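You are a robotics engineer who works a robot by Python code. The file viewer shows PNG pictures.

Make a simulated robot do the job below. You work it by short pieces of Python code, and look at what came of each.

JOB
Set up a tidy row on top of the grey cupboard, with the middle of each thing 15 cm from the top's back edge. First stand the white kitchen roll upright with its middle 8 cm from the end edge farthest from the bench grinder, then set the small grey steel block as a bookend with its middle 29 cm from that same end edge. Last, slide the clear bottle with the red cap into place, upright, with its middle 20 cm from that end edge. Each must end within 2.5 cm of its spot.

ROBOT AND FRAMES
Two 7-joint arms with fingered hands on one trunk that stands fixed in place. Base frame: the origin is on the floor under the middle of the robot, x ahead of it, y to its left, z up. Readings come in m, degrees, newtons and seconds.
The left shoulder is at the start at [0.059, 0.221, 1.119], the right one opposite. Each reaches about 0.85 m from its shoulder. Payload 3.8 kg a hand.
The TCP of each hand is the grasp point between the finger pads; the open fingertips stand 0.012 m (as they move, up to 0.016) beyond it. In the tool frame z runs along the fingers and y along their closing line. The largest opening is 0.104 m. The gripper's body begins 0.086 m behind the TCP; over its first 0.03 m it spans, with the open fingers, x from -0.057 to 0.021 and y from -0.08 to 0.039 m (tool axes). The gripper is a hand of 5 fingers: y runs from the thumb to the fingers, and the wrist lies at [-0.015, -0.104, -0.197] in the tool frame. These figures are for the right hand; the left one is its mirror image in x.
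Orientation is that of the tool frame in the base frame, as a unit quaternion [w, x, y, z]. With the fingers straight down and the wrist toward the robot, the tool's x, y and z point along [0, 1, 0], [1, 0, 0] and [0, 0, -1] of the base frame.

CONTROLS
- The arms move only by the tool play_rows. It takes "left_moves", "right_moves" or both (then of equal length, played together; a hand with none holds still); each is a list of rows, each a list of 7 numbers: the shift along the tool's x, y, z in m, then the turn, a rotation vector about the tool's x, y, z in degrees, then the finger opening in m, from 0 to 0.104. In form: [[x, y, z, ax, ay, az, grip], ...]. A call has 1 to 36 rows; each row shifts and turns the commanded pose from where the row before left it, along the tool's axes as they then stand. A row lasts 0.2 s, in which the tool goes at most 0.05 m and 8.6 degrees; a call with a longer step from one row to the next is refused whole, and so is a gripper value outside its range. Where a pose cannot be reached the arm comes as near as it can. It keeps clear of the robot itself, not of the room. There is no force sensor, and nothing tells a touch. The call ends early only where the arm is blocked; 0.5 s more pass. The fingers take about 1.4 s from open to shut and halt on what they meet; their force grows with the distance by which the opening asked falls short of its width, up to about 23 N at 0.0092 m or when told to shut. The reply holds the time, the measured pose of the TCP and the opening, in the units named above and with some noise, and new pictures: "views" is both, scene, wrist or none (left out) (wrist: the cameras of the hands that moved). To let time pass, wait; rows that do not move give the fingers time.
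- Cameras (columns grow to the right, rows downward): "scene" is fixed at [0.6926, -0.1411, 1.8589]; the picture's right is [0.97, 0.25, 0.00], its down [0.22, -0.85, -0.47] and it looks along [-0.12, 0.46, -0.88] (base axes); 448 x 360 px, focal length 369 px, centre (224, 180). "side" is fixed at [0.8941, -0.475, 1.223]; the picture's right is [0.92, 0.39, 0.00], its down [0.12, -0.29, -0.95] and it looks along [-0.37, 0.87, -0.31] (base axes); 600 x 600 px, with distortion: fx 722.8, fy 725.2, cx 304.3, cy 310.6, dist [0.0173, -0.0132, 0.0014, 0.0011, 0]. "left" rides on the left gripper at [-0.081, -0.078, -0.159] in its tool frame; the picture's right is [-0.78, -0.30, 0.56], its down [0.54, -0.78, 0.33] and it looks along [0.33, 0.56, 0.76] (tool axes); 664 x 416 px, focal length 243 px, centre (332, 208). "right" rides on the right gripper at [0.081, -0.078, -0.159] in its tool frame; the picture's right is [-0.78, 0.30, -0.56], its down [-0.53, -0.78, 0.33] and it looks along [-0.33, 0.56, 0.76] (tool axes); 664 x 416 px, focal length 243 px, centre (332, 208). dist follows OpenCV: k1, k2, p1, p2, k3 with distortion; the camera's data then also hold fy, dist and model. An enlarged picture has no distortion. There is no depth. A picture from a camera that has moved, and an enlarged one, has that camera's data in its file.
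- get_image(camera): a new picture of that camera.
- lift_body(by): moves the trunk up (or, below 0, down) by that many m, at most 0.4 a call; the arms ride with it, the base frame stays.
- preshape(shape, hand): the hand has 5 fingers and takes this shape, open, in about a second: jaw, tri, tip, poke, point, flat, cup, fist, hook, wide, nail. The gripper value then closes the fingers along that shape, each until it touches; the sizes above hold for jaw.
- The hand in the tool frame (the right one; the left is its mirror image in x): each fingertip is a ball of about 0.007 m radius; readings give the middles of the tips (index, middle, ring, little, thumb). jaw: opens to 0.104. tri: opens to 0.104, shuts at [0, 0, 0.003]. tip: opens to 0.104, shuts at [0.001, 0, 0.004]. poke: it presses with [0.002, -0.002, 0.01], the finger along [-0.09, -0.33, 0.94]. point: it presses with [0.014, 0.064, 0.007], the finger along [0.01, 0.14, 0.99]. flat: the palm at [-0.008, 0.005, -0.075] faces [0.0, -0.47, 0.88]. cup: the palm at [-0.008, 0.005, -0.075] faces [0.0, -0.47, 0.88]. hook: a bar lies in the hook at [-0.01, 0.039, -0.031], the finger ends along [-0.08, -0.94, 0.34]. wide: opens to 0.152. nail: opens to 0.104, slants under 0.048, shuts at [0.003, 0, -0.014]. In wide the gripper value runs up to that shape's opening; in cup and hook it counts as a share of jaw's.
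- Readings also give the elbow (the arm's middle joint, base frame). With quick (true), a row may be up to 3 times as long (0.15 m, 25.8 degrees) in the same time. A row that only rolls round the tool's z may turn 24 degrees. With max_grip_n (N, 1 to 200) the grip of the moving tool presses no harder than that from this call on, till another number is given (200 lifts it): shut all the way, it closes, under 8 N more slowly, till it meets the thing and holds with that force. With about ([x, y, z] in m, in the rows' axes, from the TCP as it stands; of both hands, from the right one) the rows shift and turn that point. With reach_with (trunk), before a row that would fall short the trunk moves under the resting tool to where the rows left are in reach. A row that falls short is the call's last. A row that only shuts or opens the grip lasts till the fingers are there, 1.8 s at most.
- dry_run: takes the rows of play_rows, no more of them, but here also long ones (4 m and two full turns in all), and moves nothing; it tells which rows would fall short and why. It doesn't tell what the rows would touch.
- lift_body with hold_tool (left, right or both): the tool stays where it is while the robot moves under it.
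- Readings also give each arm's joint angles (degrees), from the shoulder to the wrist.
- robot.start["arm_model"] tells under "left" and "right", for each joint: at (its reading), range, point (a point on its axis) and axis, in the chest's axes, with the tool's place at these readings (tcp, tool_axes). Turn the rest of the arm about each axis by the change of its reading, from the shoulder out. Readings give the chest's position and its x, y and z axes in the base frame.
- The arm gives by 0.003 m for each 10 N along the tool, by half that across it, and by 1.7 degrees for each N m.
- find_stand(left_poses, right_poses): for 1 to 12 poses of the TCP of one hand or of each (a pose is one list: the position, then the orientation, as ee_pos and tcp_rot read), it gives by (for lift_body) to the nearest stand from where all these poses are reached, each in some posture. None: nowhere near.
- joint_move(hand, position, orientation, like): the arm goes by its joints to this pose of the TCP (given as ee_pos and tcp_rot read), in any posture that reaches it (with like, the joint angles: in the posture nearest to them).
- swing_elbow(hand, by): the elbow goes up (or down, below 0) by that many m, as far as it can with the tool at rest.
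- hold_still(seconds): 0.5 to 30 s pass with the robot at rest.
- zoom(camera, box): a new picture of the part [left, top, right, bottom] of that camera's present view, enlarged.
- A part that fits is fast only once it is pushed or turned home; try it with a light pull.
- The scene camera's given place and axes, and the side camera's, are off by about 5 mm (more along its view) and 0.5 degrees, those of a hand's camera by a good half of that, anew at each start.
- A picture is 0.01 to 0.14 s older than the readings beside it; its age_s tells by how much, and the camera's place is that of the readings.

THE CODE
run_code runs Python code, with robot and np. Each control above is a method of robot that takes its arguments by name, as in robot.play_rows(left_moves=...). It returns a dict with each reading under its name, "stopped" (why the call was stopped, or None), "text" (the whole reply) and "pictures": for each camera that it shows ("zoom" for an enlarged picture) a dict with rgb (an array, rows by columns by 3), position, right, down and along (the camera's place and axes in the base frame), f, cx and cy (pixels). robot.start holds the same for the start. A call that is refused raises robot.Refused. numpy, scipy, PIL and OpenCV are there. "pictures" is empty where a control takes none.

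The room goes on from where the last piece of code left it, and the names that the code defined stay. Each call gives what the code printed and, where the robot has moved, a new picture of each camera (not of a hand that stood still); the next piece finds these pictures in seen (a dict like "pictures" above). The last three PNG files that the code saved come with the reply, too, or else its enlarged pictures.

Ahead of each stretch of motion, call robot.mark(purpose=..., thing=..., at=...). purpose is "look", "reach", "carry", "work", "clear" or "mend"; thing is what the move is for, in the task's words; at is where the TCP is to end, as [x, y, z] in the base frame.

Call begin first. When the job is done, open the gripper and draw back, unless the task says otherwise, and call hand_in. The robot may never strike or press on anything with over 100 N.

Request:
begin()

```text
The code runs in /workdir/runs/start0.
time: 0.0
left_ee_pos: [0.402, 0.441, 1.1307]
left_tcp_rot: [0.0, 0.707, 0.707, -0.001]
left_opening: 0.1037
left_shape: jaw
left_fingertips: [[-0.0064, 0.0574, 0.003], [0.0108, 0.0584, 0.0047], [0.0277, 0.0602, 0.0005], [0.0431, 0.0573, -0.0191], [0.0003, -0.0592, 0.0021]]
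left_joint angles: [26.0, 75.3, 33.5, 112.7, 81.5, -106.1, 14.7]
left_elbow: [0.1003, 0.5092, 1.0692]
right_ee_pos: [0.4257, 0.0736, 1.1848]
right_tcp_rot: [0.0, 0.707, 0.707, -0.001]
right_opening: 0.1035
right_shape: jaw
right_fingertips: [[0.0064, 0.0575, 0.0031], [-0.0105, 0.0586, 0.0036], [-0.0282, 0.0589, 0.0003], [-0.0426, 0.0568, -0.0197], [0.0002, -0.0587, 0.0015]]
right_joint angles: [126.0, 10.4, -70.1, 94.9, -99.7, 108.4, -99.0]
right_elbow: [0.3201, -0.2495, 1.2573]
trunk travel left (down, up): [-0.2, 0.256]
chest position: [0.0208, 0.0003, 1.1259]
chest axes: [[0.9851, -0.0002, -0.1721], [0.0002, 1.0, -0.0001], [0.1721, 0.0001, 0.9851]]
at 0 s; pictures: scene, right, left, side
```

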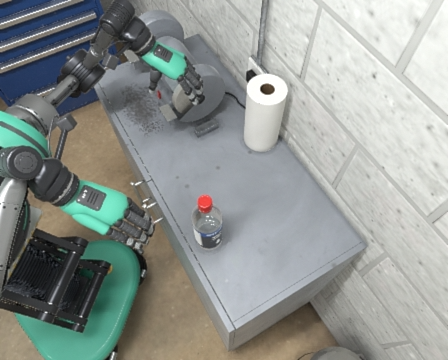

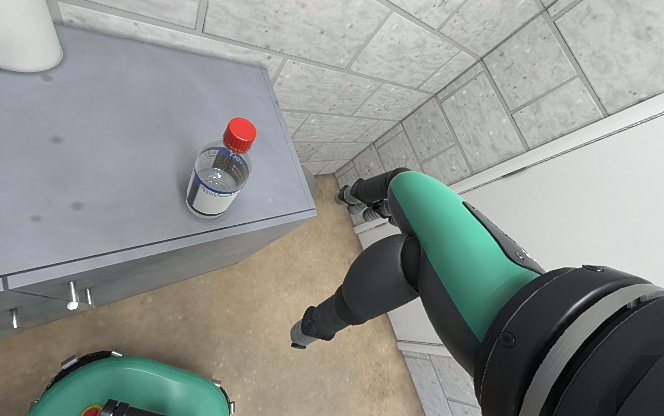

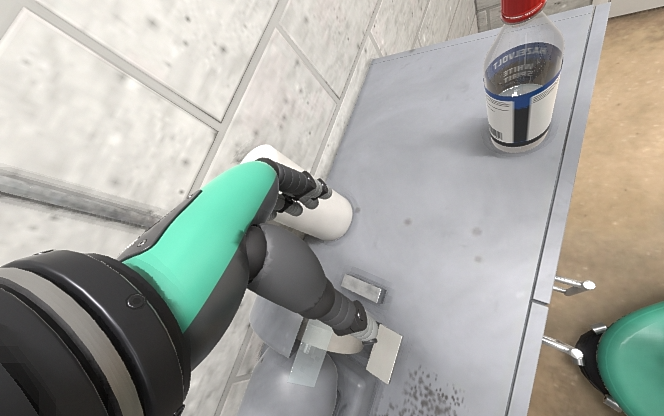

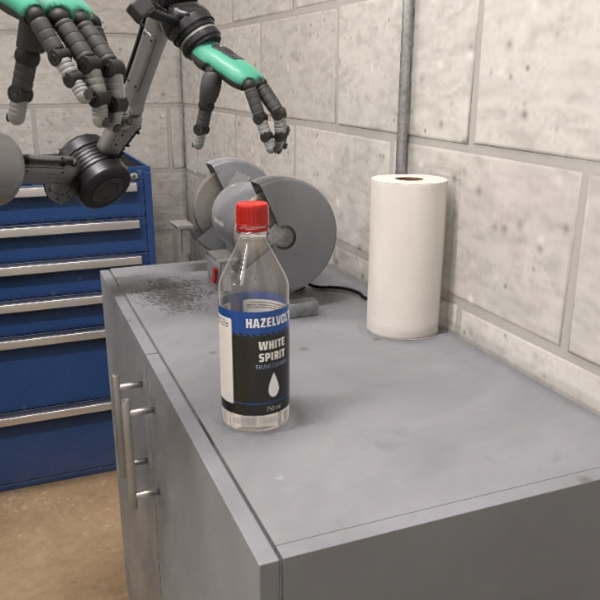

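```python
import numpy as np, json
from PIL import Image
S=robot.start
print(S.keys())
for k,p in S['pictures'].items():
    print(k,{a:(b if a!='rgb' else b.shape) for a,b in p.items()})
print(S['arm_model'])
print(S['text'])
for k,p in S['pictures'].items():
    im=Image.fromarray(p['rgb']); 
    im.save(f'start_{k}.png')
Image.fromarray(S['pictures']['scene']['rgb']).resize((1344,1080),Image.LANCZOS).save('scene3.png')
```

```text
dict_keys(['stopped', 'text', 'time', 'left_ee_pos', 'left_tcp_rot', 'left_opening', 'left_shape', 'left_fingertips', 'left_joint angles', 'left_elbow', 'right_ee_pos', 'right_tcp_rot', 'right_opening', 'right_shape', 'right_fingertips', 'right_joint angles', 'right_elbow', 'trunk travel left (down, up)', 'chest position', 'chest axes', 'pictures', 'arm_model'])
scene {'position': array([ 0.6926, -0.1411,  1.8589]), 'right': array([0.967 , 0.2548, 0.    ]), 'down': array([ 0.2243, -0.8511, -0.4748]), 'along': array([-0.121 ,  0.4591, -0.8801]), 'f': 368.9, 'cx': 224.0, 'cy': 180.0, 'age_s': 0.088, 'rgb': (360, 448, 3)}
right {'position': array([0.3466, 0.1543, 1.3449]), 'right': array([ 0.2961, -0.7765,  0.5563]), 'down': array([-0.7767, -0.5347, -0.333 ]), 'along': array([ 0.556 , -0.3335, -0.7613]), 'f': 243.1, 'cx': 332.0, 'cy': 208.0, 'age_s': 0.039, 'rgb': (416, 664, 3)}
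left {'position': array([0.3236, 0.3596, 1.2893]), 'right': array([-0.2967, -0.7758, -0.557 ]), 'down': array([-0.7767,  0.5353, -0.3319]), 'along': array([ 0.5556,  0.3341, -0.7614]), 'f': 243.1, 'cx': 332.0, 'cy': 208.0, 'age_s': 0.027, 'rgb': (416, 664, 3)}
side {'position': array([ 0.8941, -0.475 ,  1.223 ]), 'right': array([0.9206, 0.3905, 0.    ]), 'down': array([ 0.1225, -0.2888, -0.9495]), 'along': array([-0.3708,  0.8741, -0.3137]), 'f': 722.8, 'cx': 304.3, 'cy': 310.6, 'fy': 725.2, 'dist': array([ 0.0173, -0.0132,  0.0014,  0.0011,  0.    ]), 'model': 'radial', 'age_s': 0.092, 'rgb': (600, 600, 3)}
{'left': {'at': [25.99, 75.33, 33.47, 112.74, 81.55, -106.09, 14.73], 'range': [[-66.0, 170.0], [-23.0, 147.0], [-147.0, 147.0], [2.0, 144.0], [-164.0, 164.0], [-115.0, 115.0], [-172.0, 172.0]], 'point': [[0.0397, 0.1519, 0.0002], [0.0397, 0.2209, 0.0003], [0.0494, 0.3057, -0.0197], [0.0874, 0.5076, -0.0412], [0.1417, 0.5098, 0.0533], [0.2382, 0.4551, 0.2468], [0.2784, 0.4552, 0.2092]], 'axis': [[0.0, -1.0, -0.0001], [0.8988, 0.0, 0.4384], [-0.111, -0.9674, 0.2275], [0.8495, -0.2112, -0.4835], [-0.4328, 0.2452, -0.8675], [-0.1736, -0.967, -0.1867], [-0.7301, -0.0009, 0.6834]], 'slides': [False, False, False, False, False, False, False], 'tcp': [0.375, 0.4404, 0.0704], 'tool_axes': [[-0.0001, 1.0, 0.0011], [0.9851, -0.0001, 0.1718], [0.1718, 0.0011, -0.9851]]}, 'right': {'at': [125.96, 10.42, -70.13, 94.87, -99.73, 108.44, -98.99], 'range': [[-66.0, 170.0], [-23.0, 147.0], [-147.0, 147.0], [2.0, 144.0], [-164.0, 164.0], [-115.0, 115.0], [-172.0, 172.0]], 'point': [[0.0397, -0.1522, 0.0002], [0.0397, -0.2213, 0.0002], [0.1094, -0.2371, 0.0508], [0.2703, -0.2467, 0.18], [0.28, -0.1514, 0.232], [0.2512, 0.0576, 0.3044], [0.2913, 0.0576, 0.2668]], 'axis': [[0.0, -1.0, -0.0001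], [0.5873, 0.0001, -0.8093], [0.796, -0.1809, 0.5776], [-0.6021, -0.3344, 0.725], [-0.1294, 0.9369, 0.3247], [-0.6748, 0.1567, -0.7212], [0.7302, -0.0001, -0.6832]], 'slides': [False, False, False, False, False, False, False], 'tcp': [0.388, 0.0726, 0.1281], 'tool_axes': [[0.0004, 1.0, 0.0003], [0.9851, -0.0004, 0.172], [0.172, 0.0002, -0.9851]]}}
time: 0.0
left_ee_pos: [0.402, 0.441, 1.1307]
left_tcp_rot: [0.0, 0.707, 0.707, -0.001]
left_opening: 0.1037
left_shape: jaw
left_fingertips: [[-0.0064, 0.0574, 0.003], [0.0108, 0.0584, 0.0047], [0.0277, 0.0602, 0.0005], [0.0431, 0.0573, -0.0191], [0.0003, -0.0592, 0.0021]]
left_joint angles: [26.0, 75.3, 33.5, 112.7, 81.5, -106.1, 14.7]
left_elbow: [0.1003, 0.5092, 1.0692]
right_ee_pos: [0.4257, 0.0736, 1.1848]
right_tcp_rot: [0.0, 0.707, 0.707, -0.001]
right_opening: 0.1035
right_shape: jaw
right_fingertips: [[0.0064, 0.0575, 0.0031], [-0.0105, 0.0586, 0.0036], [-0.0282, 0.0589, 0.0003], [-0.0426, 0.0568, -0.0197], [0.0002, -0.0587, 0.0015]]
right_joint angles: [126.0, 10.4, -70.1, 94.9, -99.7, 108.4, -99.0]
right_elbow: [0.3201, -0.2495, 1.2573]
trunk travel left (down, up): [-0.2, 0.256]
chest position: [0.0208, 0.0003, 1.1259]
chest axes: [[0.9851, -0.0002, -0.1721], [0.0002, 1.0, -0.0001], [0.1721, 0.0001, 0.9851]]
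at 0 s; pictures: start_left.png, start_side.png, scene3.png
```

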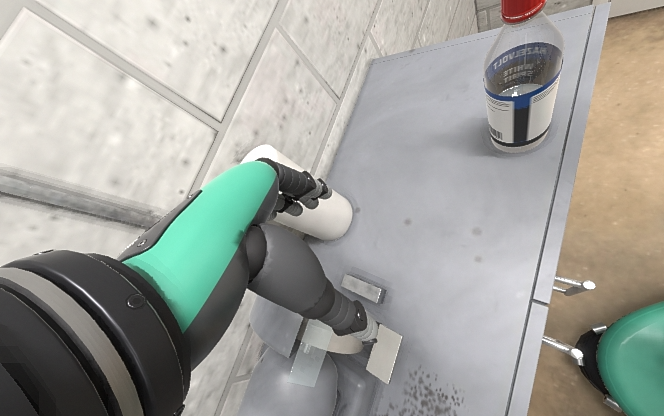

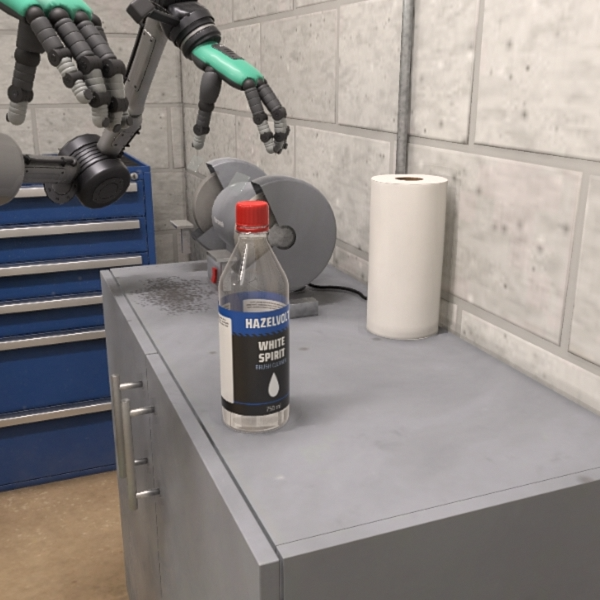

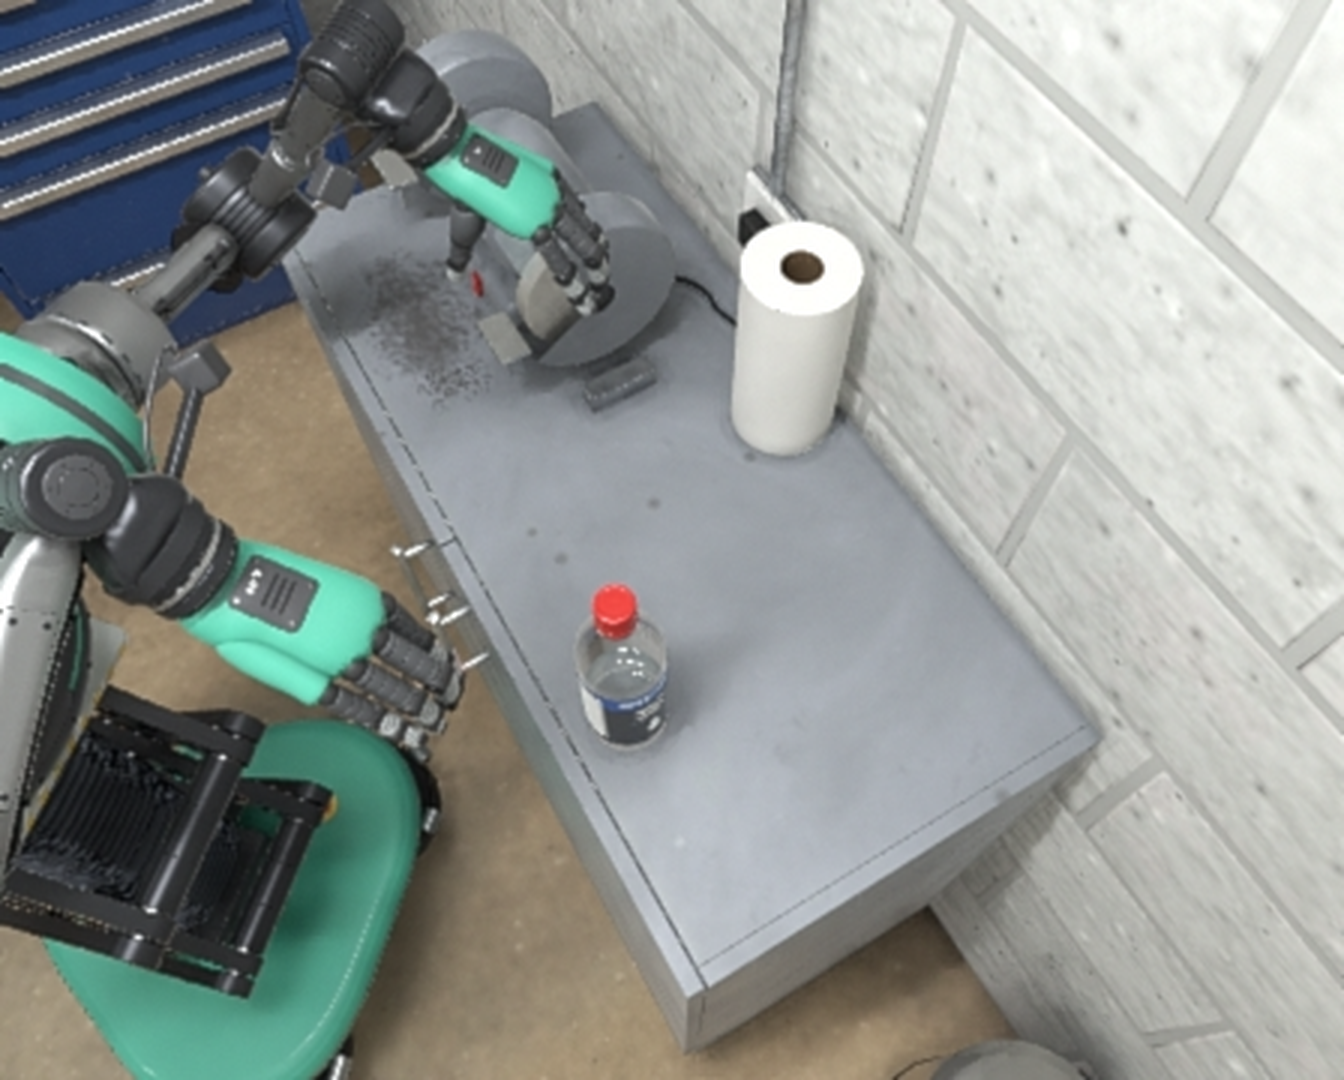

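```python
import cv2
from scipy.spatial.transform import Rotation as R
def ray(p,u,v):
    fy=p.get('fy',p['f'])
    if 'dist' in p and p['dist'] is not None:
        K=np.array([[p['f'],0,p['cx']],[0,fy,p['cy']],[0,0,1]])
        x,y=cv2.undistortPoints(np.array([[[u,v]]],float),K,np.array(p['dist'],float))[0,0]
    else:
        x=(u-p['cx'])/p['f']; y=(v-p['cy'])/fy
    d=np.array(p['along'])+x*np.array(p['right'])+y*np.array(p['down'])
    return np.array(p['position']),d/np.linalg.norm(d)
def proj(p,X):
    X=np.array(X,float)-p['position']
    x=X@p['right']/(X@p['along']); y=X@p['down']/(X@p['along'])
    if 'dist' in p and p['dist'] is not None:
        k1,k2,p1,p2,k3=p['dist']; r2=x*x+y*y; s=1+k1*r2+k2*r2*r2+k3*r2**3
        x,y=x*s+2*p1*x*y+p2*(r2+2*x*x), y*s+p1*(r2+2*y*y)+2*p2*x*y
    return np.array([p['cx']+p['f']*x,p['cy']+p.get('fy',p['f'])*y]).T
def onz(p,u,v,z):
    o,d=ray(p,u,v); return o+d*(z-o[2])/d[2]
def tri(*obs):
    A=np.zeros((3,3));b=np.zeros(3);rs=[]
    for p,u,v in obs:
        o,d=ray(p,u,v);M=np.eye(3)-np.outer(d,d);A+=M;b+=M@o;rs.append((o,M))
    X=np.linalg.solve(A,b)
    return X,[float(np.round(np.linalg.norm(M@(X-o)),4)) for o,M in rs]
Z={}
def zoom(name,cam,box):
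    r=robot.zoom(camera=cam,box=box); p=r['pictures']['zoom']; Z[name]=p
    Image.fromarray(p['rgb']).save(name+'.png')
    print(name,p['rgb'].shape,{a:b for a,b in p.items() if a!='rgb'})
    return p
P0=S['pictures']
zoom('sc_end','scene',[210,220,380,356])
zoom('sc_mid','scene',[150,60,300,180])
zoom('sc_bot','scene',[150,160,270,260])
```

```text
sc_end (360, 448, 3) {'position': array([ 0.6926, -0.1411,  1.8589]), 'right': array([0.967 , 0.2548, 0.    ]), 'down': array([ 0.2243, -0.8511, -0.4748]), 'along': array([-0.121 ,  0.4591, -0.8801]), 'f': 972.3, 'cx': 36.9, 'cy': -104.6, 'age_s': 0.088}
sc_mid (360, 448, 3) {'position': array([ 0.6926, -0.1411,  1.8589]), 'right': array([0.967 , 0.2548, 0.    ]), 'down': array([ 0.2243, -0.8511, -0.4748]), 'along': array([-0.121 ,  0.4591, -0.8801]), 'f': 1101.9, 'cx': 221.0, 'cy': 359.2, 'age_s': 0.088}
sc_bot (360, 448, 3) {'position': array([ 0.6926, -0.1411,  1.8589]), 'right': array([0.967 , 0.2548, 0.    ]), 'down': array([ 0.2243, -0.8511, -0.4748]), 'along': array([-0.121 ,  0.4591, -0.8801]), 'f': 1328.2, 'cx': 274.4, 'cy': 72.0, 'age_s': 0.088}
at 0 s; pictures: sc_end.png, sc_mid.png, sc_bot.png
```

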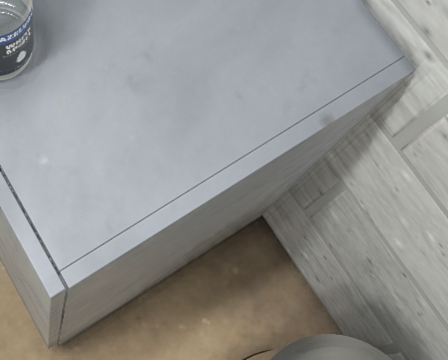

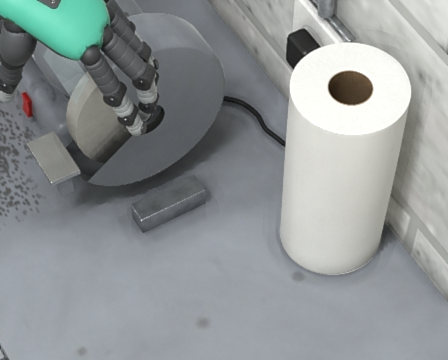

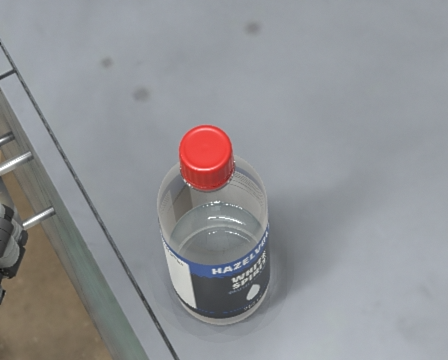

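```python
zoom('sd_fc','side',[220,490,330,600])
zoom('sd_far','side',[80,220,200,340])
zoom('sd_blk','side',[260,250,380,370])
```

```text
sd_fc (600, 600, 3) {'position': array([ 0.8941, -0.475 ,  1.223 ]), 'right': array([0.9206, 0.3905, 0.    ]), 'down': array([ 0.1225, -0.2888, -0.9495]), 'along': array([-0.3708,  0.8741, -0.3137]), 'f': 3948.7, 'cx': 460.0, 'cy': -972.1, 'age_s': 0.092}
sd_far (600, 600, 3) {'position': array([ 0.8941, -0.475 ,  1.223 ]), 'right': array([0.9206, 0.3905, 0.    ]), 'down': array([ 0.1225, -0.2888, -0.9495]), 'along': array([-0.3708,  0.8741, -0.3137]), 'f': 3617.9, 'cx': 1122.0, 'cy': 452.6, 'age_s': 0.092}
sd_blk (600, 600, 3) {'position': array([ 0.8941, -0.475 ,  1.223 ]), 'right': array([0.9206, 0.3905, 0.    ]), 'down': array([ 0.1225, -0.2888, -0.9495]), 'along': array([-0.3708,  0.8741, -0.3137]), 'f': 3615.3, 'cx': 221.5, 'cy': 303.0, 'age_s': 0.092}
at 0 s; pictures: sd_fc.png, sd_far.png, sd_blk.png
```

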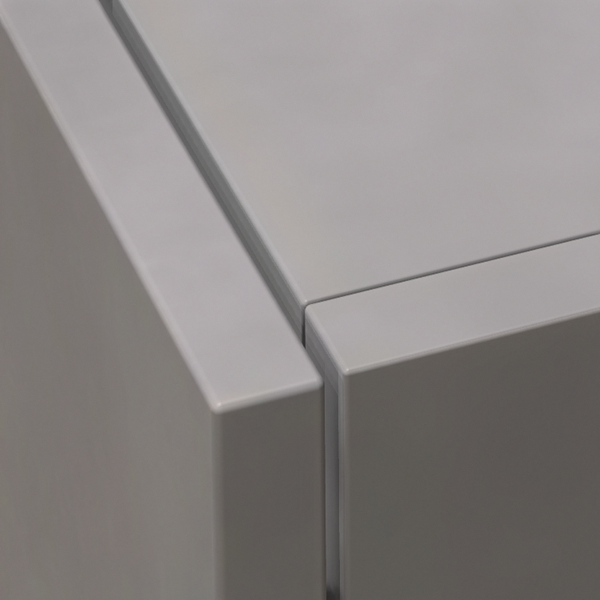

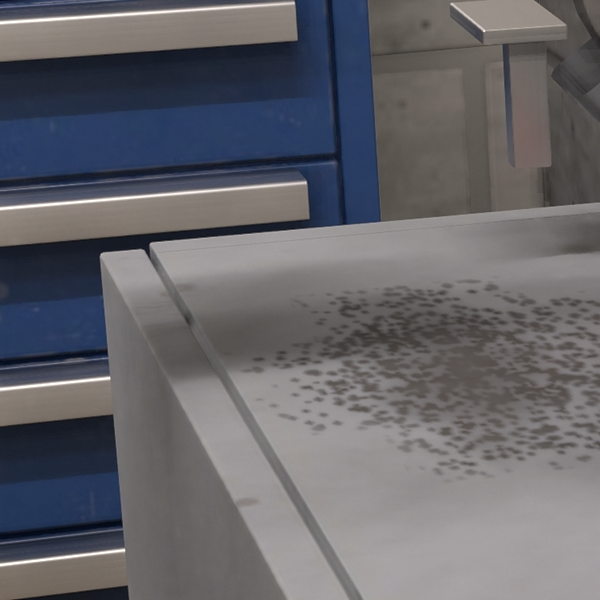

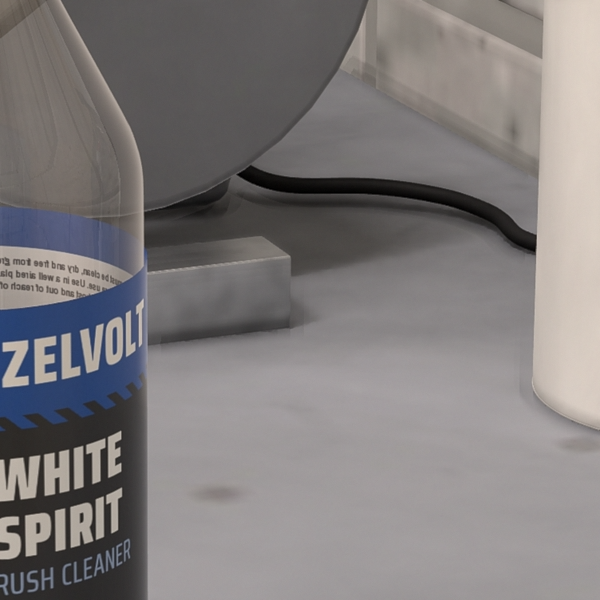

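```python
zoom('r_end','right',[160,30,400,240])
zoom('l_end','left',[350,0,664,180])
zoom('l_blk','left',[290,220,450,350])
```

```text
r_end (416, 664, 3) {'position': array([0.3466, 0.1543, 1.3449]), 'right': array([ 0.2961, -0.7765,  0.5563]), 'down': array([-0.7767, -0.5347, -0.333 ]), 'along': array([ 0.556 , -0.3335, -0.7613]), 'f': 481.5, 'cx': 435.0, 'cy': 352.6, 'age_s': 0.039}
l_end (416, 664, 3) {'position': array([0.3236, 0.3596, 1.2893]), 'right': array([-0.2967, -0.7758, -0.557 ]), 'down': array([-0.7767,  0.5353, -0.3319]), 'along': array([ 0.5556,  0.3341, -0.7614]), 'f': 514.0, 'cx': -38.1, 'cy': 439.8, 'age_s': 0.027}
l_blk (416, 664, 3) {'position': array([0.3236, 0.3596, 1.2893]), 'right': array([-0.2967, -0.7758, -0.557 ]), 'down': array([-0.7767,  0.5353, -0.3319]), 'along': array([ 0.5556,  0.3341, -0.7614]), 'f': 777.9, 'cx': 210.4, 'cy': -38.4, 'age_s': 0.027}
at 0 s; pictures: r_end.png, l_end.png, l_blk.png
```

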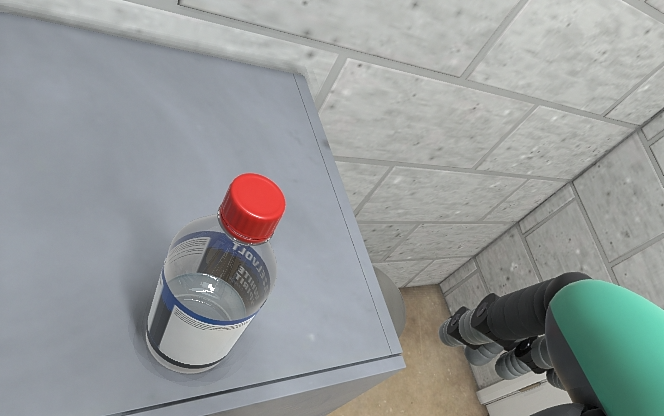

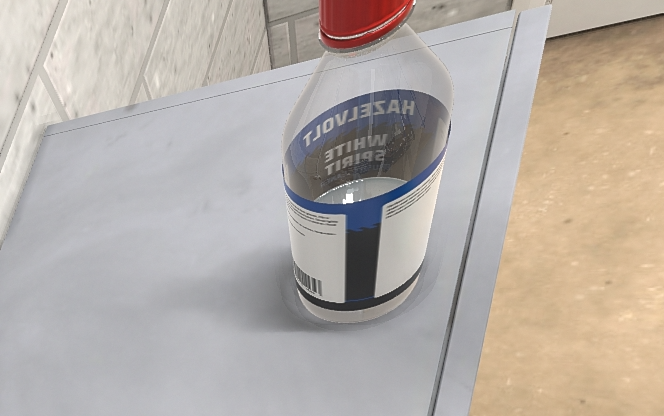

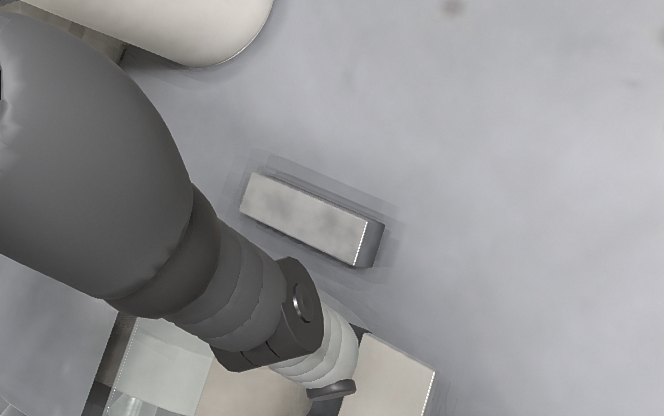

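```python
np.set_printoptions(precision=4,suppress=True)
print('front carcass',tri((Z['sc_end'],67,288),(Z['sd_fc'],345,372),(Z['r_end'],402,354),(Z['l_end'],521,10)))
print('door',tri((Z['sc_end'],50,298),(Z['sd_fc'],216,408),(Z['r_end'],404,366),(Z['l_end'],552,5)))
print('back',tri((Z['sc_end'],415,68),(Z['r_end'],303,74),(Z['l_end'],46,125)))
print('cap',tri((Z['sc_bot'],206,147),(Z['r_end'],257,196),(P0['side'],252,204)))
print('spot',tri((Z['sc_mid'],203,323),(Z['sd_blk'],217,493),(Z['l_blk'],453,8),(P0['right'],57,140)))
print('blk top corner',tri((Z['sc_mid'],207,190),(Z['sd_blk'],290,257),(Z['l_blk'],253,172)))
zoom('sd_roll','side',[320,160,510,350])
zoom('sd_bot','side',[130,190,380,440])
zoom('sc_far','scene',[80,0,250,136])
```

```text
front carcass (array([ 0.6849, -0.0251,  0.8454]), [0.0072, 0.0023, 0.0052, 0.0053])
door (array([ 0.6713, -0.0367,  0.8436]), [0.0071, 0.0029, 0.0058, 0.0047])
back (array([0.999 , 0.2835, 0.8422]), [0.0057, 0.006, 0.0069])
cap (array([0.5549, 0.1931, 1.0916]), [0.0046, 0.0019, 0.0031])
spot (array([0.5176, 0.4206, 0.8452]), [0.0074, 0.0045, 0.0032, 0.0025])
blk top corner (array([0.4814, 0.5711, 0.8687]), [0.0084, 0.0064, 0.003])
sd_roll (600, 600, 3) {'position': array([ 0.8941, -0.475 ,  1.223 ]), 'right': array([0.9206, 0.3905, 0.    ]), 'down': array([ 0.1225, -0.2888, -0.9495]), 'along': array([-0.3708,  0.8741, -0.3137]), 'f': 2287.3, 'cx': -49.6, 'cy': 475.3, 'age_s': 0.092}
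sd_bot (600, 600, 3) {'position': array([ 0.8941, -0.475 ,  1.223 ]), 'right': array([0.9206, 0.3905, 0.    ]), 'down': array([ 0.1225, -0.2888, -0.9495]), 'along': array([-0.3708,  0.8741, -0.3137]), 'f': 1735.1, 'cx': 418.3, 'cy': 289.5, 'age_s': 0.092}
sc_far (360, 448, 3) {'position': array([ 0.6926, -0.1411,  1.8589]), 'right': array([0.967 , 0.2548, 0.    ]), 'down': array([ 0.2243, -0.8511, -0.4748]), 'along': array([-0.121 ,  0.4591, -0.8801]), 'f': 972.3, 'cx': 379.5, 'cy': 474.4, 'age_s': 0.088}
at 0 s; pictures: sd_roll.png, sd_bot.png, sc_far.png
```

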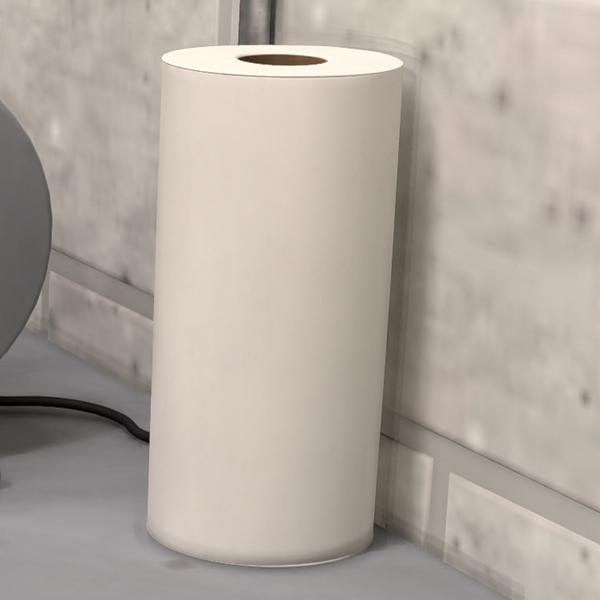

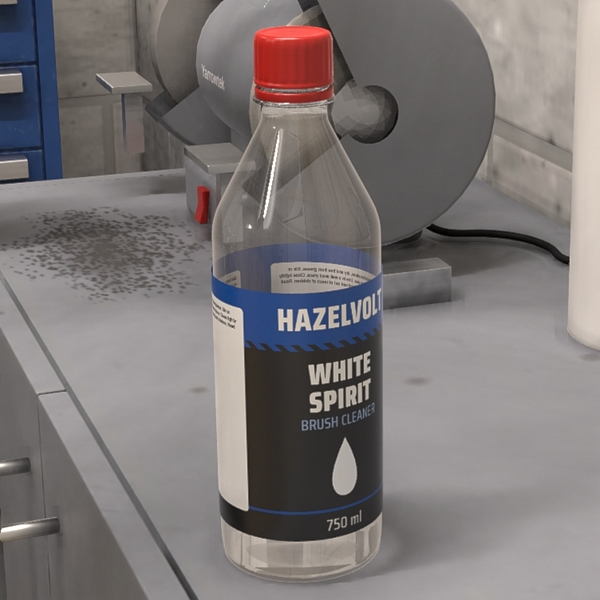

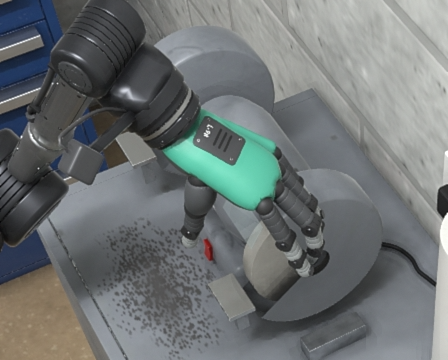

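```python
def q2R(q): return R.from_quat([q[1],q[2],q[3],q[0]]).as_matrix()
def R2q(M):
    q=R.from_matrix(M).as_quat(); return [float(q[3]),float(q[0]),float(q[1]),float(q[2])]
def tips(r,h): return np.array(r[h+'_ee_pos'])+np.array(r[h+'_fingertips'])@q2R(r[h+'_tcp_rot']).T
from PIL import ImageDraw
def overlay(p,pts,name,scale=2,lines=()):
    im=Image.fromarray(p['rgb']); im=im.resize((im.width*scale,im.height*scale),Image.LANCZOS); d=ImageDraw.Draw(im)
    for X in pts:
        u,v=proj(p,X)*scale; d.ellipse([u-3,v-3,u+3,v+3],outline=(255,0,255))
    for L in lines:
        uv=[tuple(proj(p,X)*scale) for X in L]; d.line(uv,fill=(255,255,0),width=1)
    im.save(name+'.png')
zoom('sd_lh','side',[180,50,300,170]); zoom('sd_rh','side',[0,20,140,160]); zoom('sc_rh','scene',[90,190,190,270])
T=np.vstack([tips(S,'left'),tips(S,'right')])
for n in ['sd_lh','sd_rh','sc_rh']: overlay(Z[n],T,n+'_o',scale=1 if n!='sc_rh' else 2)
```

```text
sd_lh (600, 600, 3) {'position': array([ 0.8941, -0.475 ,  1.223 ]), 'right': array([0.9206, 0.3905, 0.    ]), 'down': array([ 0.1225, -0.2888, -0.9495]), 'along': array([-0.3708,  0.8741, -0.3137]), 'f': 3615.3, 'cx': 621.8, 'cy': 1299.8, 'age_s': 0.092}
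sd_rh (600, 600, 3) {'position': array([ 0.8941, -0.475 ,  1.223 ]), 'right': array([0.9206, 0.3905, 0.    ]), 'down': array([ 0.1225, -0.2888, -0.9495]), 'along': array([-0.3708,  0.8741, -0.3137]), 'f': 3104.0, 'cx': 1305.3, 'cy': 1243.5, 'age_s': 0.092}
sc_rh (360, 448, 3) {'position': array([ 0.6926, -0.1411,  1.8589]), 'right': array([0.967 , 0.2548, 0.    ]), 'down': array([ 0.2243, -0.8511, -0.4748]), 'along': array([-0.121 ,  0.4591, -0.8801]), 'f': 1652.8, 'cx': 600.3, 'cy': -44.0, 'age_s': 0.088}
at 0 s; pictures: sd_lh_o.png, sd_rh_o.png, sc_rh_o.png
```

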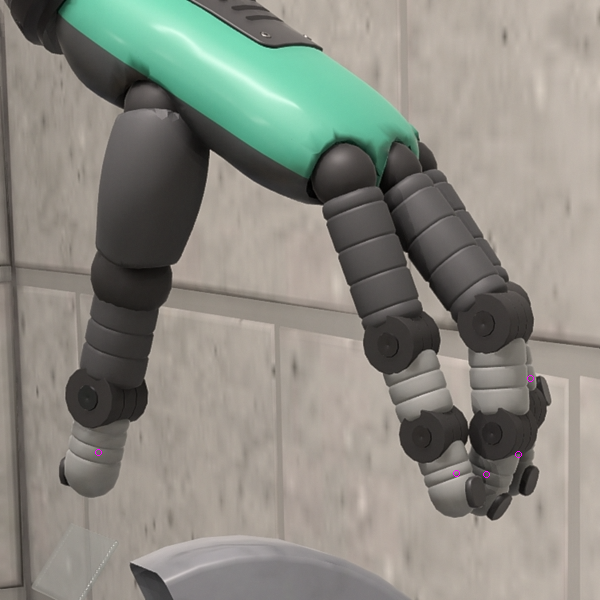

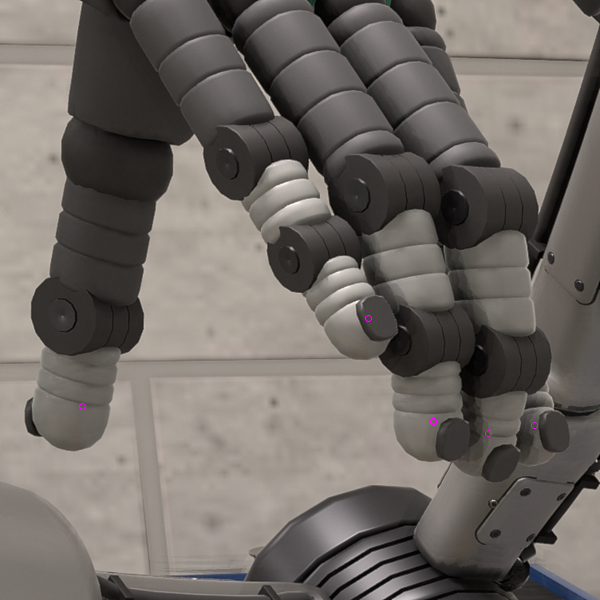

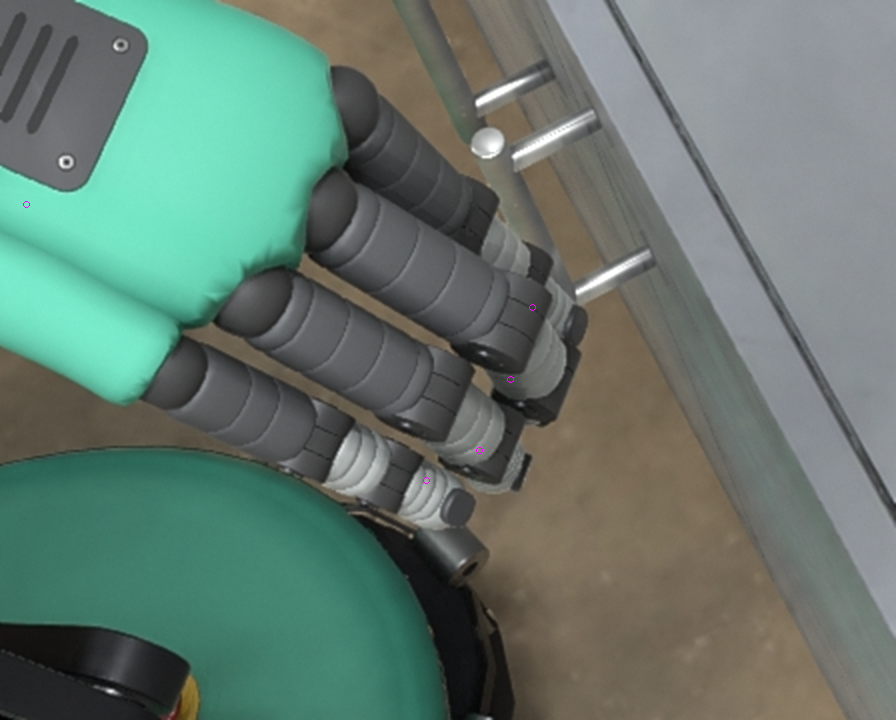

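```python
from scipy.optimize import least_squares
cams=['scene','side','left','right']
V={k:(k,P0[k]) for k in cams}
for n,p in Z.items():
    V[n]=({'sc':'scene','sd':'side','l':'left','r':'right'}[n.split('_')[0]],p)
def corr(p,c):
    q=dict(p); M=R.from_rotvec(c[3:]).as_matrix()
    q['position']=np.array(p['position'])+c[:3]
    for a in ['right','down','along']: q[a]=M@np.array(p[a])
    return q
TL=tips(S,'left');TR=tips(S,'right')
known=[(TL[4],'sd_lh',92,472),(TL[0],'sd_lh',452,494),(TR[4],'sd_rh',71,419),(TR[3],'sd_rh',357,327),(TR[2],'sd_rh',425,432),(TR[3],'sc_rh',221,252),(TR[0],'sc_rh',280,162)]
pts={'fc':(1,[('sc_end',67,288),('sd_fc',345,372),('r_end',402,354),('l_end',521,10)]),
'door':(1,[('sc_end',50,298),('sd_fc',216,408),('r_end',404,366),('l_end',552,5)]),
'bc':(1,[('sc_end',415,68),('r_end',303,74),('l_end',46,125)]),
'cap':(0,[('sc_bot',206,147),('r_end',257,196),('sd_bot',293,33)]),
'roll':(0,[('sc_mid',350,88),('sd_roll',282,60)]),
's1':(1,[('sc_mid',203,323),('sd_blk',217,493),('l_blk',453,8),('right',57,140)]),
's2':(1,[('sc_bot',141,95),('right',77,206),('left',476,231)]),
's3':(1,[('sc_bot',106,63),('right',36,219),('left',478,260)]),
'b1':(0,[('sc_mid',207,190),('sd_blk',290,257),('l_blk',253,172)]),
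'b2':(0,[('sc_mid',140,221),('l_blk',367,221)]),
'b3':(0,[('sc_mid',132,204),('l_blk',354,265)]),
'b4':(0,[('sc_mid',197,175),('sd_blk',262,236),('l_blk',239,210)]),
'fard':(1,[('sd_far',101,254)]),
'farc':(1,[('sd_far',150,243)]),
'farb':(1,[('sc_far',311,89)]),
}
names=list(pts)
X0=[]
for n in names:
    o=pts[n][1]
    X0.append(tri(*[(V[a][1],u,v) for a,u,v in o])[0] if len(o)>1 else onz(V[o[0][0]][1],o[0][1],o[0][2],0.844))
def res(x):
    C=x[:24].reshape(4,6); z=x[24]; X=x[25:].reshape(-1,3); r=[]
    for i,k in enumerate(cams):
        s=1 if i<2 else .6
        r+=list(C[i,:3]/(.004*s))+list(C[i,3:]/(np.radians(.4)*s))
    def e(Xp,a,u,v,s):
        k,p=V[a]; q=corr(p,C[cams.index(k)]); o,d=ray(q,u,v); w=Xp-o
        return list((w-d*(w@d))/s)
    for Xp,a,u,v in known: r+=e(Xp,a,u,v,.002)
    for n,Xp in zip(names,X):
        for a,u,v in pts[n][1]: r+=e(Xp,a,u,v,.0012)
        if pts[n][0]: r.append((Xp[2]-z)/.0005)
    D=dict(zip(names,X))
    nn=D['fc']-D['bc']; nn/=np.linalg.norm(nn)
    r+= [(D['farc']-D['fc'])@nn/.002,(D['farb']-D['bc'])@nn/.003,(D['fard']-D['door'])@nn/.002]
    return np.array(r)
sol=least_squares(res,np.r_[np.zeros(24),.844,np.ravel(X0)])
C=sol.x[:24].reshape(4,6); ZT=sol.x[24]; D=dict(zip(names,sol.x[25:].reshape(-1,3)))
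print(sol.cost,ZT); print(C[:,:3],np.degrees(C[:,3:]))
B=D['bc'].copy(); B[2]=0
nv=D['fc']-D['bc']; nv[2]=0; nv/=np.linalg.norm(nv); ev=np.array([nv[1],-nv[0],0])
print(B,nv,ev,np.degrees(np.arctan2(-nv[1],-nv[0])))
def cup(X): w=np.array(X)-B; return np.array([w@nv,w@ev,X[2]-ZT])
def W(n,e,h=0): return B+n*nv+e*ev+np.array([0,0,ZT+h])
for n in names: print(n,D[n],cup(D[n]))
CC={k:C[i] for i,k in enumerate(cams)}
def cv(n): return corr(V[n][1],CC[V[n][0]])
```

```text
20.174149981870205 0.8482322962036901
[[-0.0034  0.0055 -0.0068]
 [-0.0013 -0.0004  0.0006]
 [-0.0001  0.0025  0.0017]
 [ 0.0003  0.0009  0.0038]] [[-0.1523  0.2919  0.1075]
 [ 0.223  -0.0158 -0.215 ]
 [ 0.1183  0.0936  0.3038]
 [-0.189  -0.1224  0.024 ]]
[0.9898 0.2847 0.    ] [-0.7064 -0.7078  0.    ] [-0.7078  0.7064  0.    ] 45.05903228430285
fc [ 0.6832 -0.0225  0.8483] [ 0.434 -0.     0.   ]
door [ 0.6694 -0.0341  0.8479] [ 0.452   0.0016 -0.0003]
bc [0.9898 0.2847 0.8484] [0.     0.     0.0002]
cap [0.5534 0.1928 1.0963] [0.3733 0.244  0.2481]
roll [0.6207 0.5698 1.0775] [0.0589 0.4627 0.2293]
s1 [0.5159 0.4214 0.8483] [0.2379 0.432  0.    ]
s2 [0.4422 0.3343 0.8483] [0.3517 0.4227 0.0001]
s3 [0.4029 0.3563 0.8482] [ 0.3639  0.4661 -0.    ]
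b1 [0.4787 0.5721 0.8718] [0.1576 0.5648 0.0236]
b2 [0.4215 0.513  0.8758] [0.2399 0.5635 0.0276]
b3 [0.4054 0.5318 0.874 ] [0.2379 0.5882 0.0258]
b4 [0.4621 0.5892 0.872 ] [0.1572 0.5886 0.0238]
fard [-0.0277  0.6611  0.8482] [ 0.4523  0.9861 -0.    ]
farc [-0.02    0.6815  0.8483] [0.4324 0.995  0.    ]
farb [0.2792 0.9901 0.8482] [ 0.0027  1.0013 -0.    ]
at 0 s; pictures: none, as the robot has not moved
```

```python
def circ(c,r,z): 
    t=np.linspace(0,2*np.pi,49); return np.c_[c[0]+r*np.cos(t),c[1]+r*np.sin(t),np.full(49,z)]
def axdist(p,u,v,c):
    o,d=ray(p,u,v); dd=d[:2]/np.linalg.norm(d[:2]); w=np.array(c[:2])-o[:2]; t=(w@dd)/np.linalg.norm(d[:2])
    return round(float(dd[0]*w[1]-dd[1]*w[0]),4), round(float(o[2]+t*d[2]-ZT),4)
print('roll',[axdist(cv('sd_roll'),u,v,D['roll']) for u,v in [(162,60),(403,64),(147,525),(373,540)]])
print('roll',[axdist(cv('sc_mid'),u,v,D['roll']) for u,v in [(289,88),(411,92),(280,230),(381,240)]])
print('bot',[axdist(cv('sd_bot'),u,v,D['cap']) for u,v in [(211,250),(381,240),(220,520),(383,510),(254,70),(333,70),(261,115),(328,115)]])
rc=D['roll'];bc=D['cap']
L=[circ(rc,.052,ZT),circ(rc,.052,rc[2]),circ(bc,.038,ZT),circ(bc,.038,ZT+.15),circ(bc,.0175,bc[2]),[W(0,0),W(.434,0),W(.434,1),W(0,1),W(0,0)],circ(W(.15,.08),.052,ZT),circ(W(.15,.2),.038,ZT)]
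overlay(cv('side'),[W(.15,.29)],'o1',2,L); overlay(cv('scene'),[W(.15,.29)],'o2',3,L);overlay(cv('right'),[W(.15,.29)],'o3',2,L)
```

```text
roll [(-0.055, 0.2286), (0.0557, 0.2291), (-0.0554, -0.0012), (0.0557, -0.0033)]
roll [(-0.0564, 0.2243), (0.0547, 0.238), (-0.0553, -0.0035), (0.0563, 0.0029)]
bot [(-0.0383, 0.1512), (0.0379, 0.1544), (-0.0387, 0.0186), (0.0382, 0.0212), (-0.0169, 0.232), (0.0174, 0.2316), (-0.0144, 0.212), (0.0149, 0.2116)]
at 0 s; pictures: o1.png, o2.png, o3.png
```

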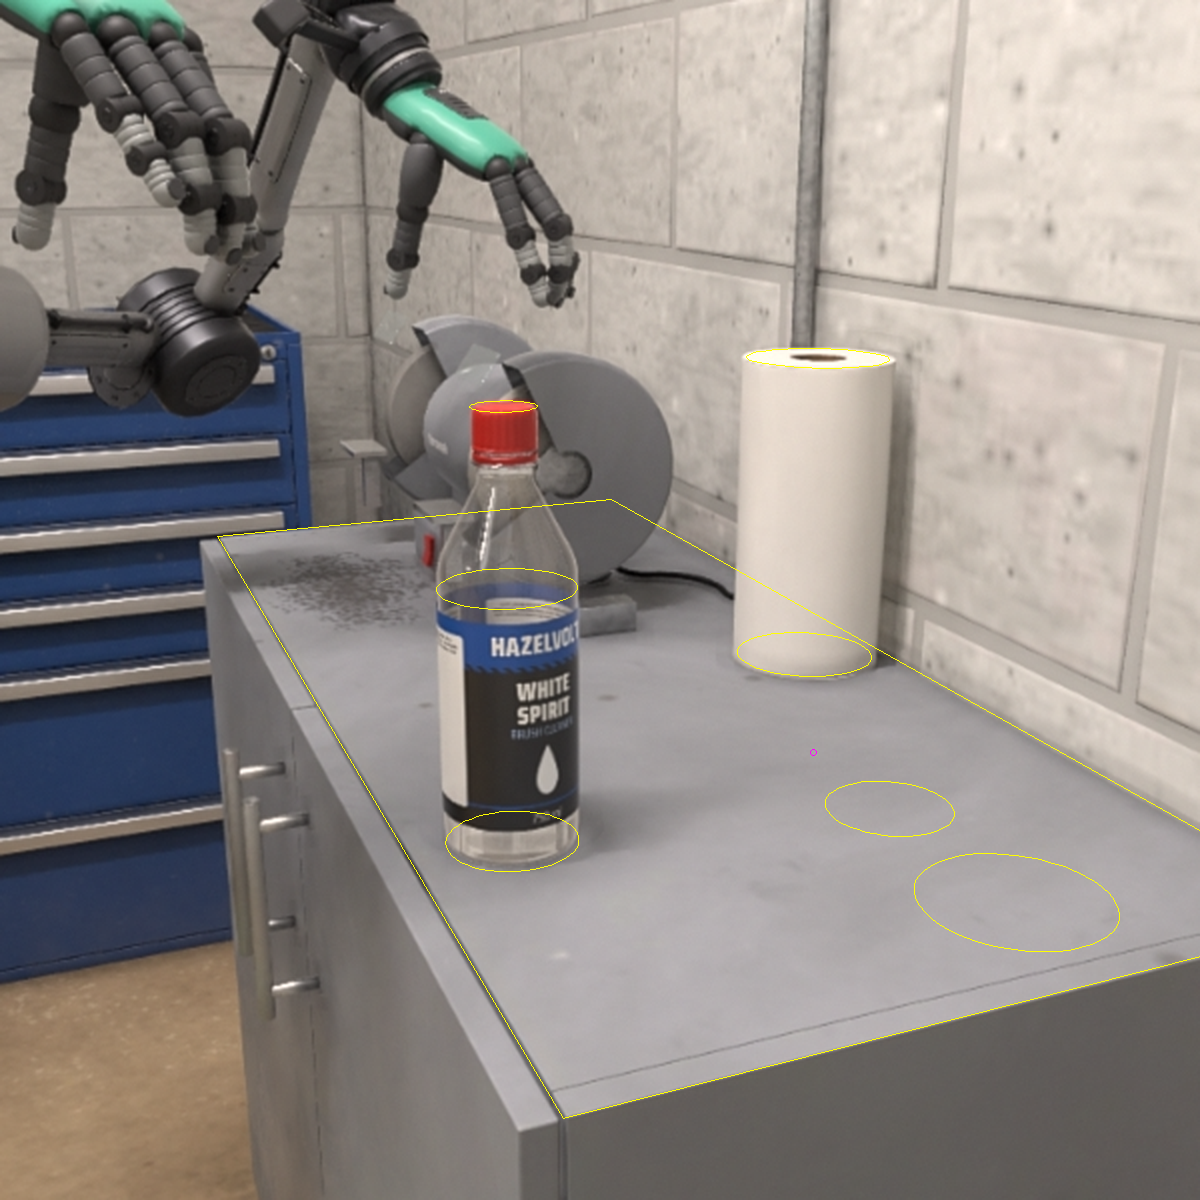

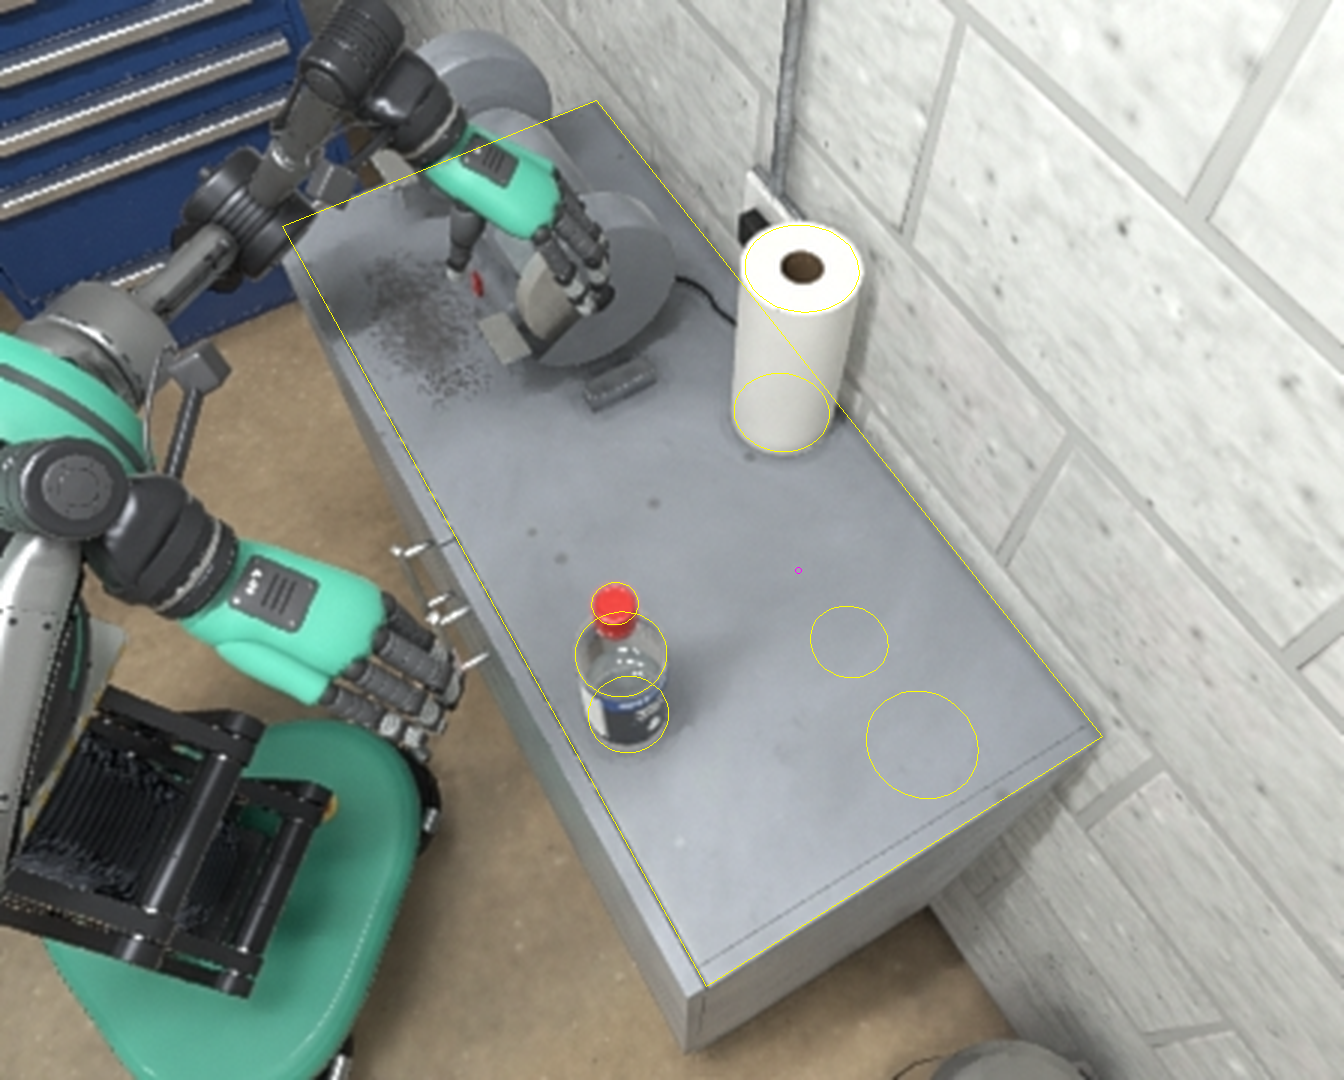

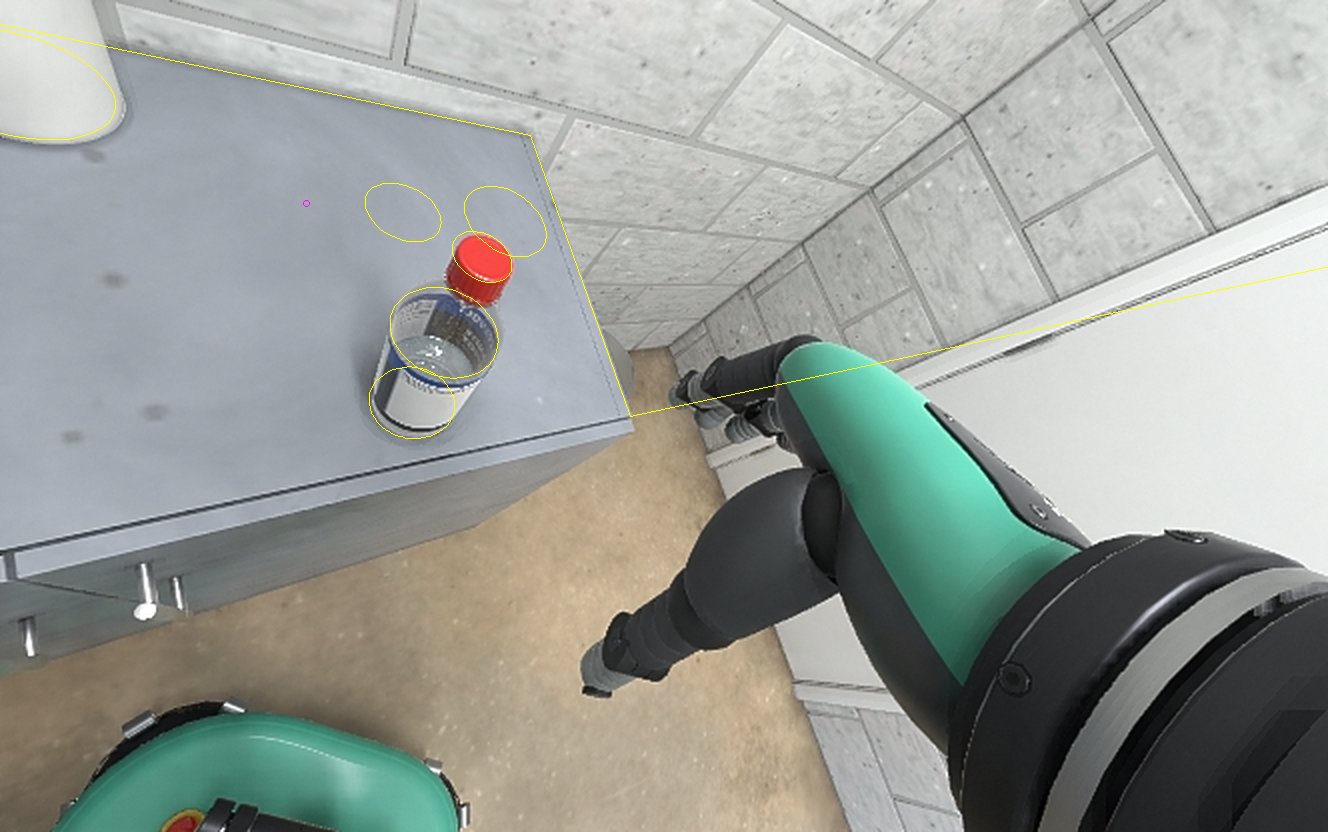

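```python
def onplane(p,u,v,X,nrm):
    o,d=ray(p,u,v); return o+d*((np.array(X)-o)@nrm)/(d@nrm)
pl=np.array(S['left_ee_pos']);Rl=q2R(S['left_tcp_rot'])
for nm,u,v,x in [('idx knuckle',345,172,-.012),('idx pip',402,343,-.008),('idx dip',433,433,-.007),('idx tip',452,494,-.006),('mid pip',494,318,.009),('mid knuckle',400,160,.009),('th base',150,105,-.005),('th mcp',130,275,0),('th ip',107,400,0),('th tip',92,472,0),('palm under',265,185,-.01),('back',350,75,0)]:
    X=onplane(cv('sd_lh'),u,v,pl+x*Rl[:,0],Rl[:,0]); print(nm,(X-pl)@Rl)
def zz(name,cam,box):
    r=robot.zoom(camera=cam,box=box); p=r['pictures']['zoom']; V[name]=(cam,p); Image.fromarray(p['rgb']).save(name+'.png'); return p
zz('sd_gr','side',[160,140,360,340]); zz('sc_gr','scene',[150,50,260,140]); zz('l_gr','left',[230,250,430,416]);
```

```text
idx knuckle [-0.012   0.0307 -0.0794]
idx pip [-0.008   0.045  -0.0353]
idx dip [-0.007   0.0535 -0.0118]
idx tip [-0.006   0.0585  0.0044]
mid pip [ 0.009   0.0646 -0.0416]
mid knuckle [ 0.009   0.0368 -0.0824]
th base [-0.005  -0.0322 -0.0964]
th mcp [ 0.     -0.0434 -0.0512]
th ip [ 0.     -0.0524 -0.0168]
th tip [ 0.     -0.0582  0.0034]
palm under [-0.01    0.0054 -0.0758]
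back [-0.      0.0267 -0.1041]
at 0 s; pictures: sd_gr.png, sc_gr.png, l_gr.png
```

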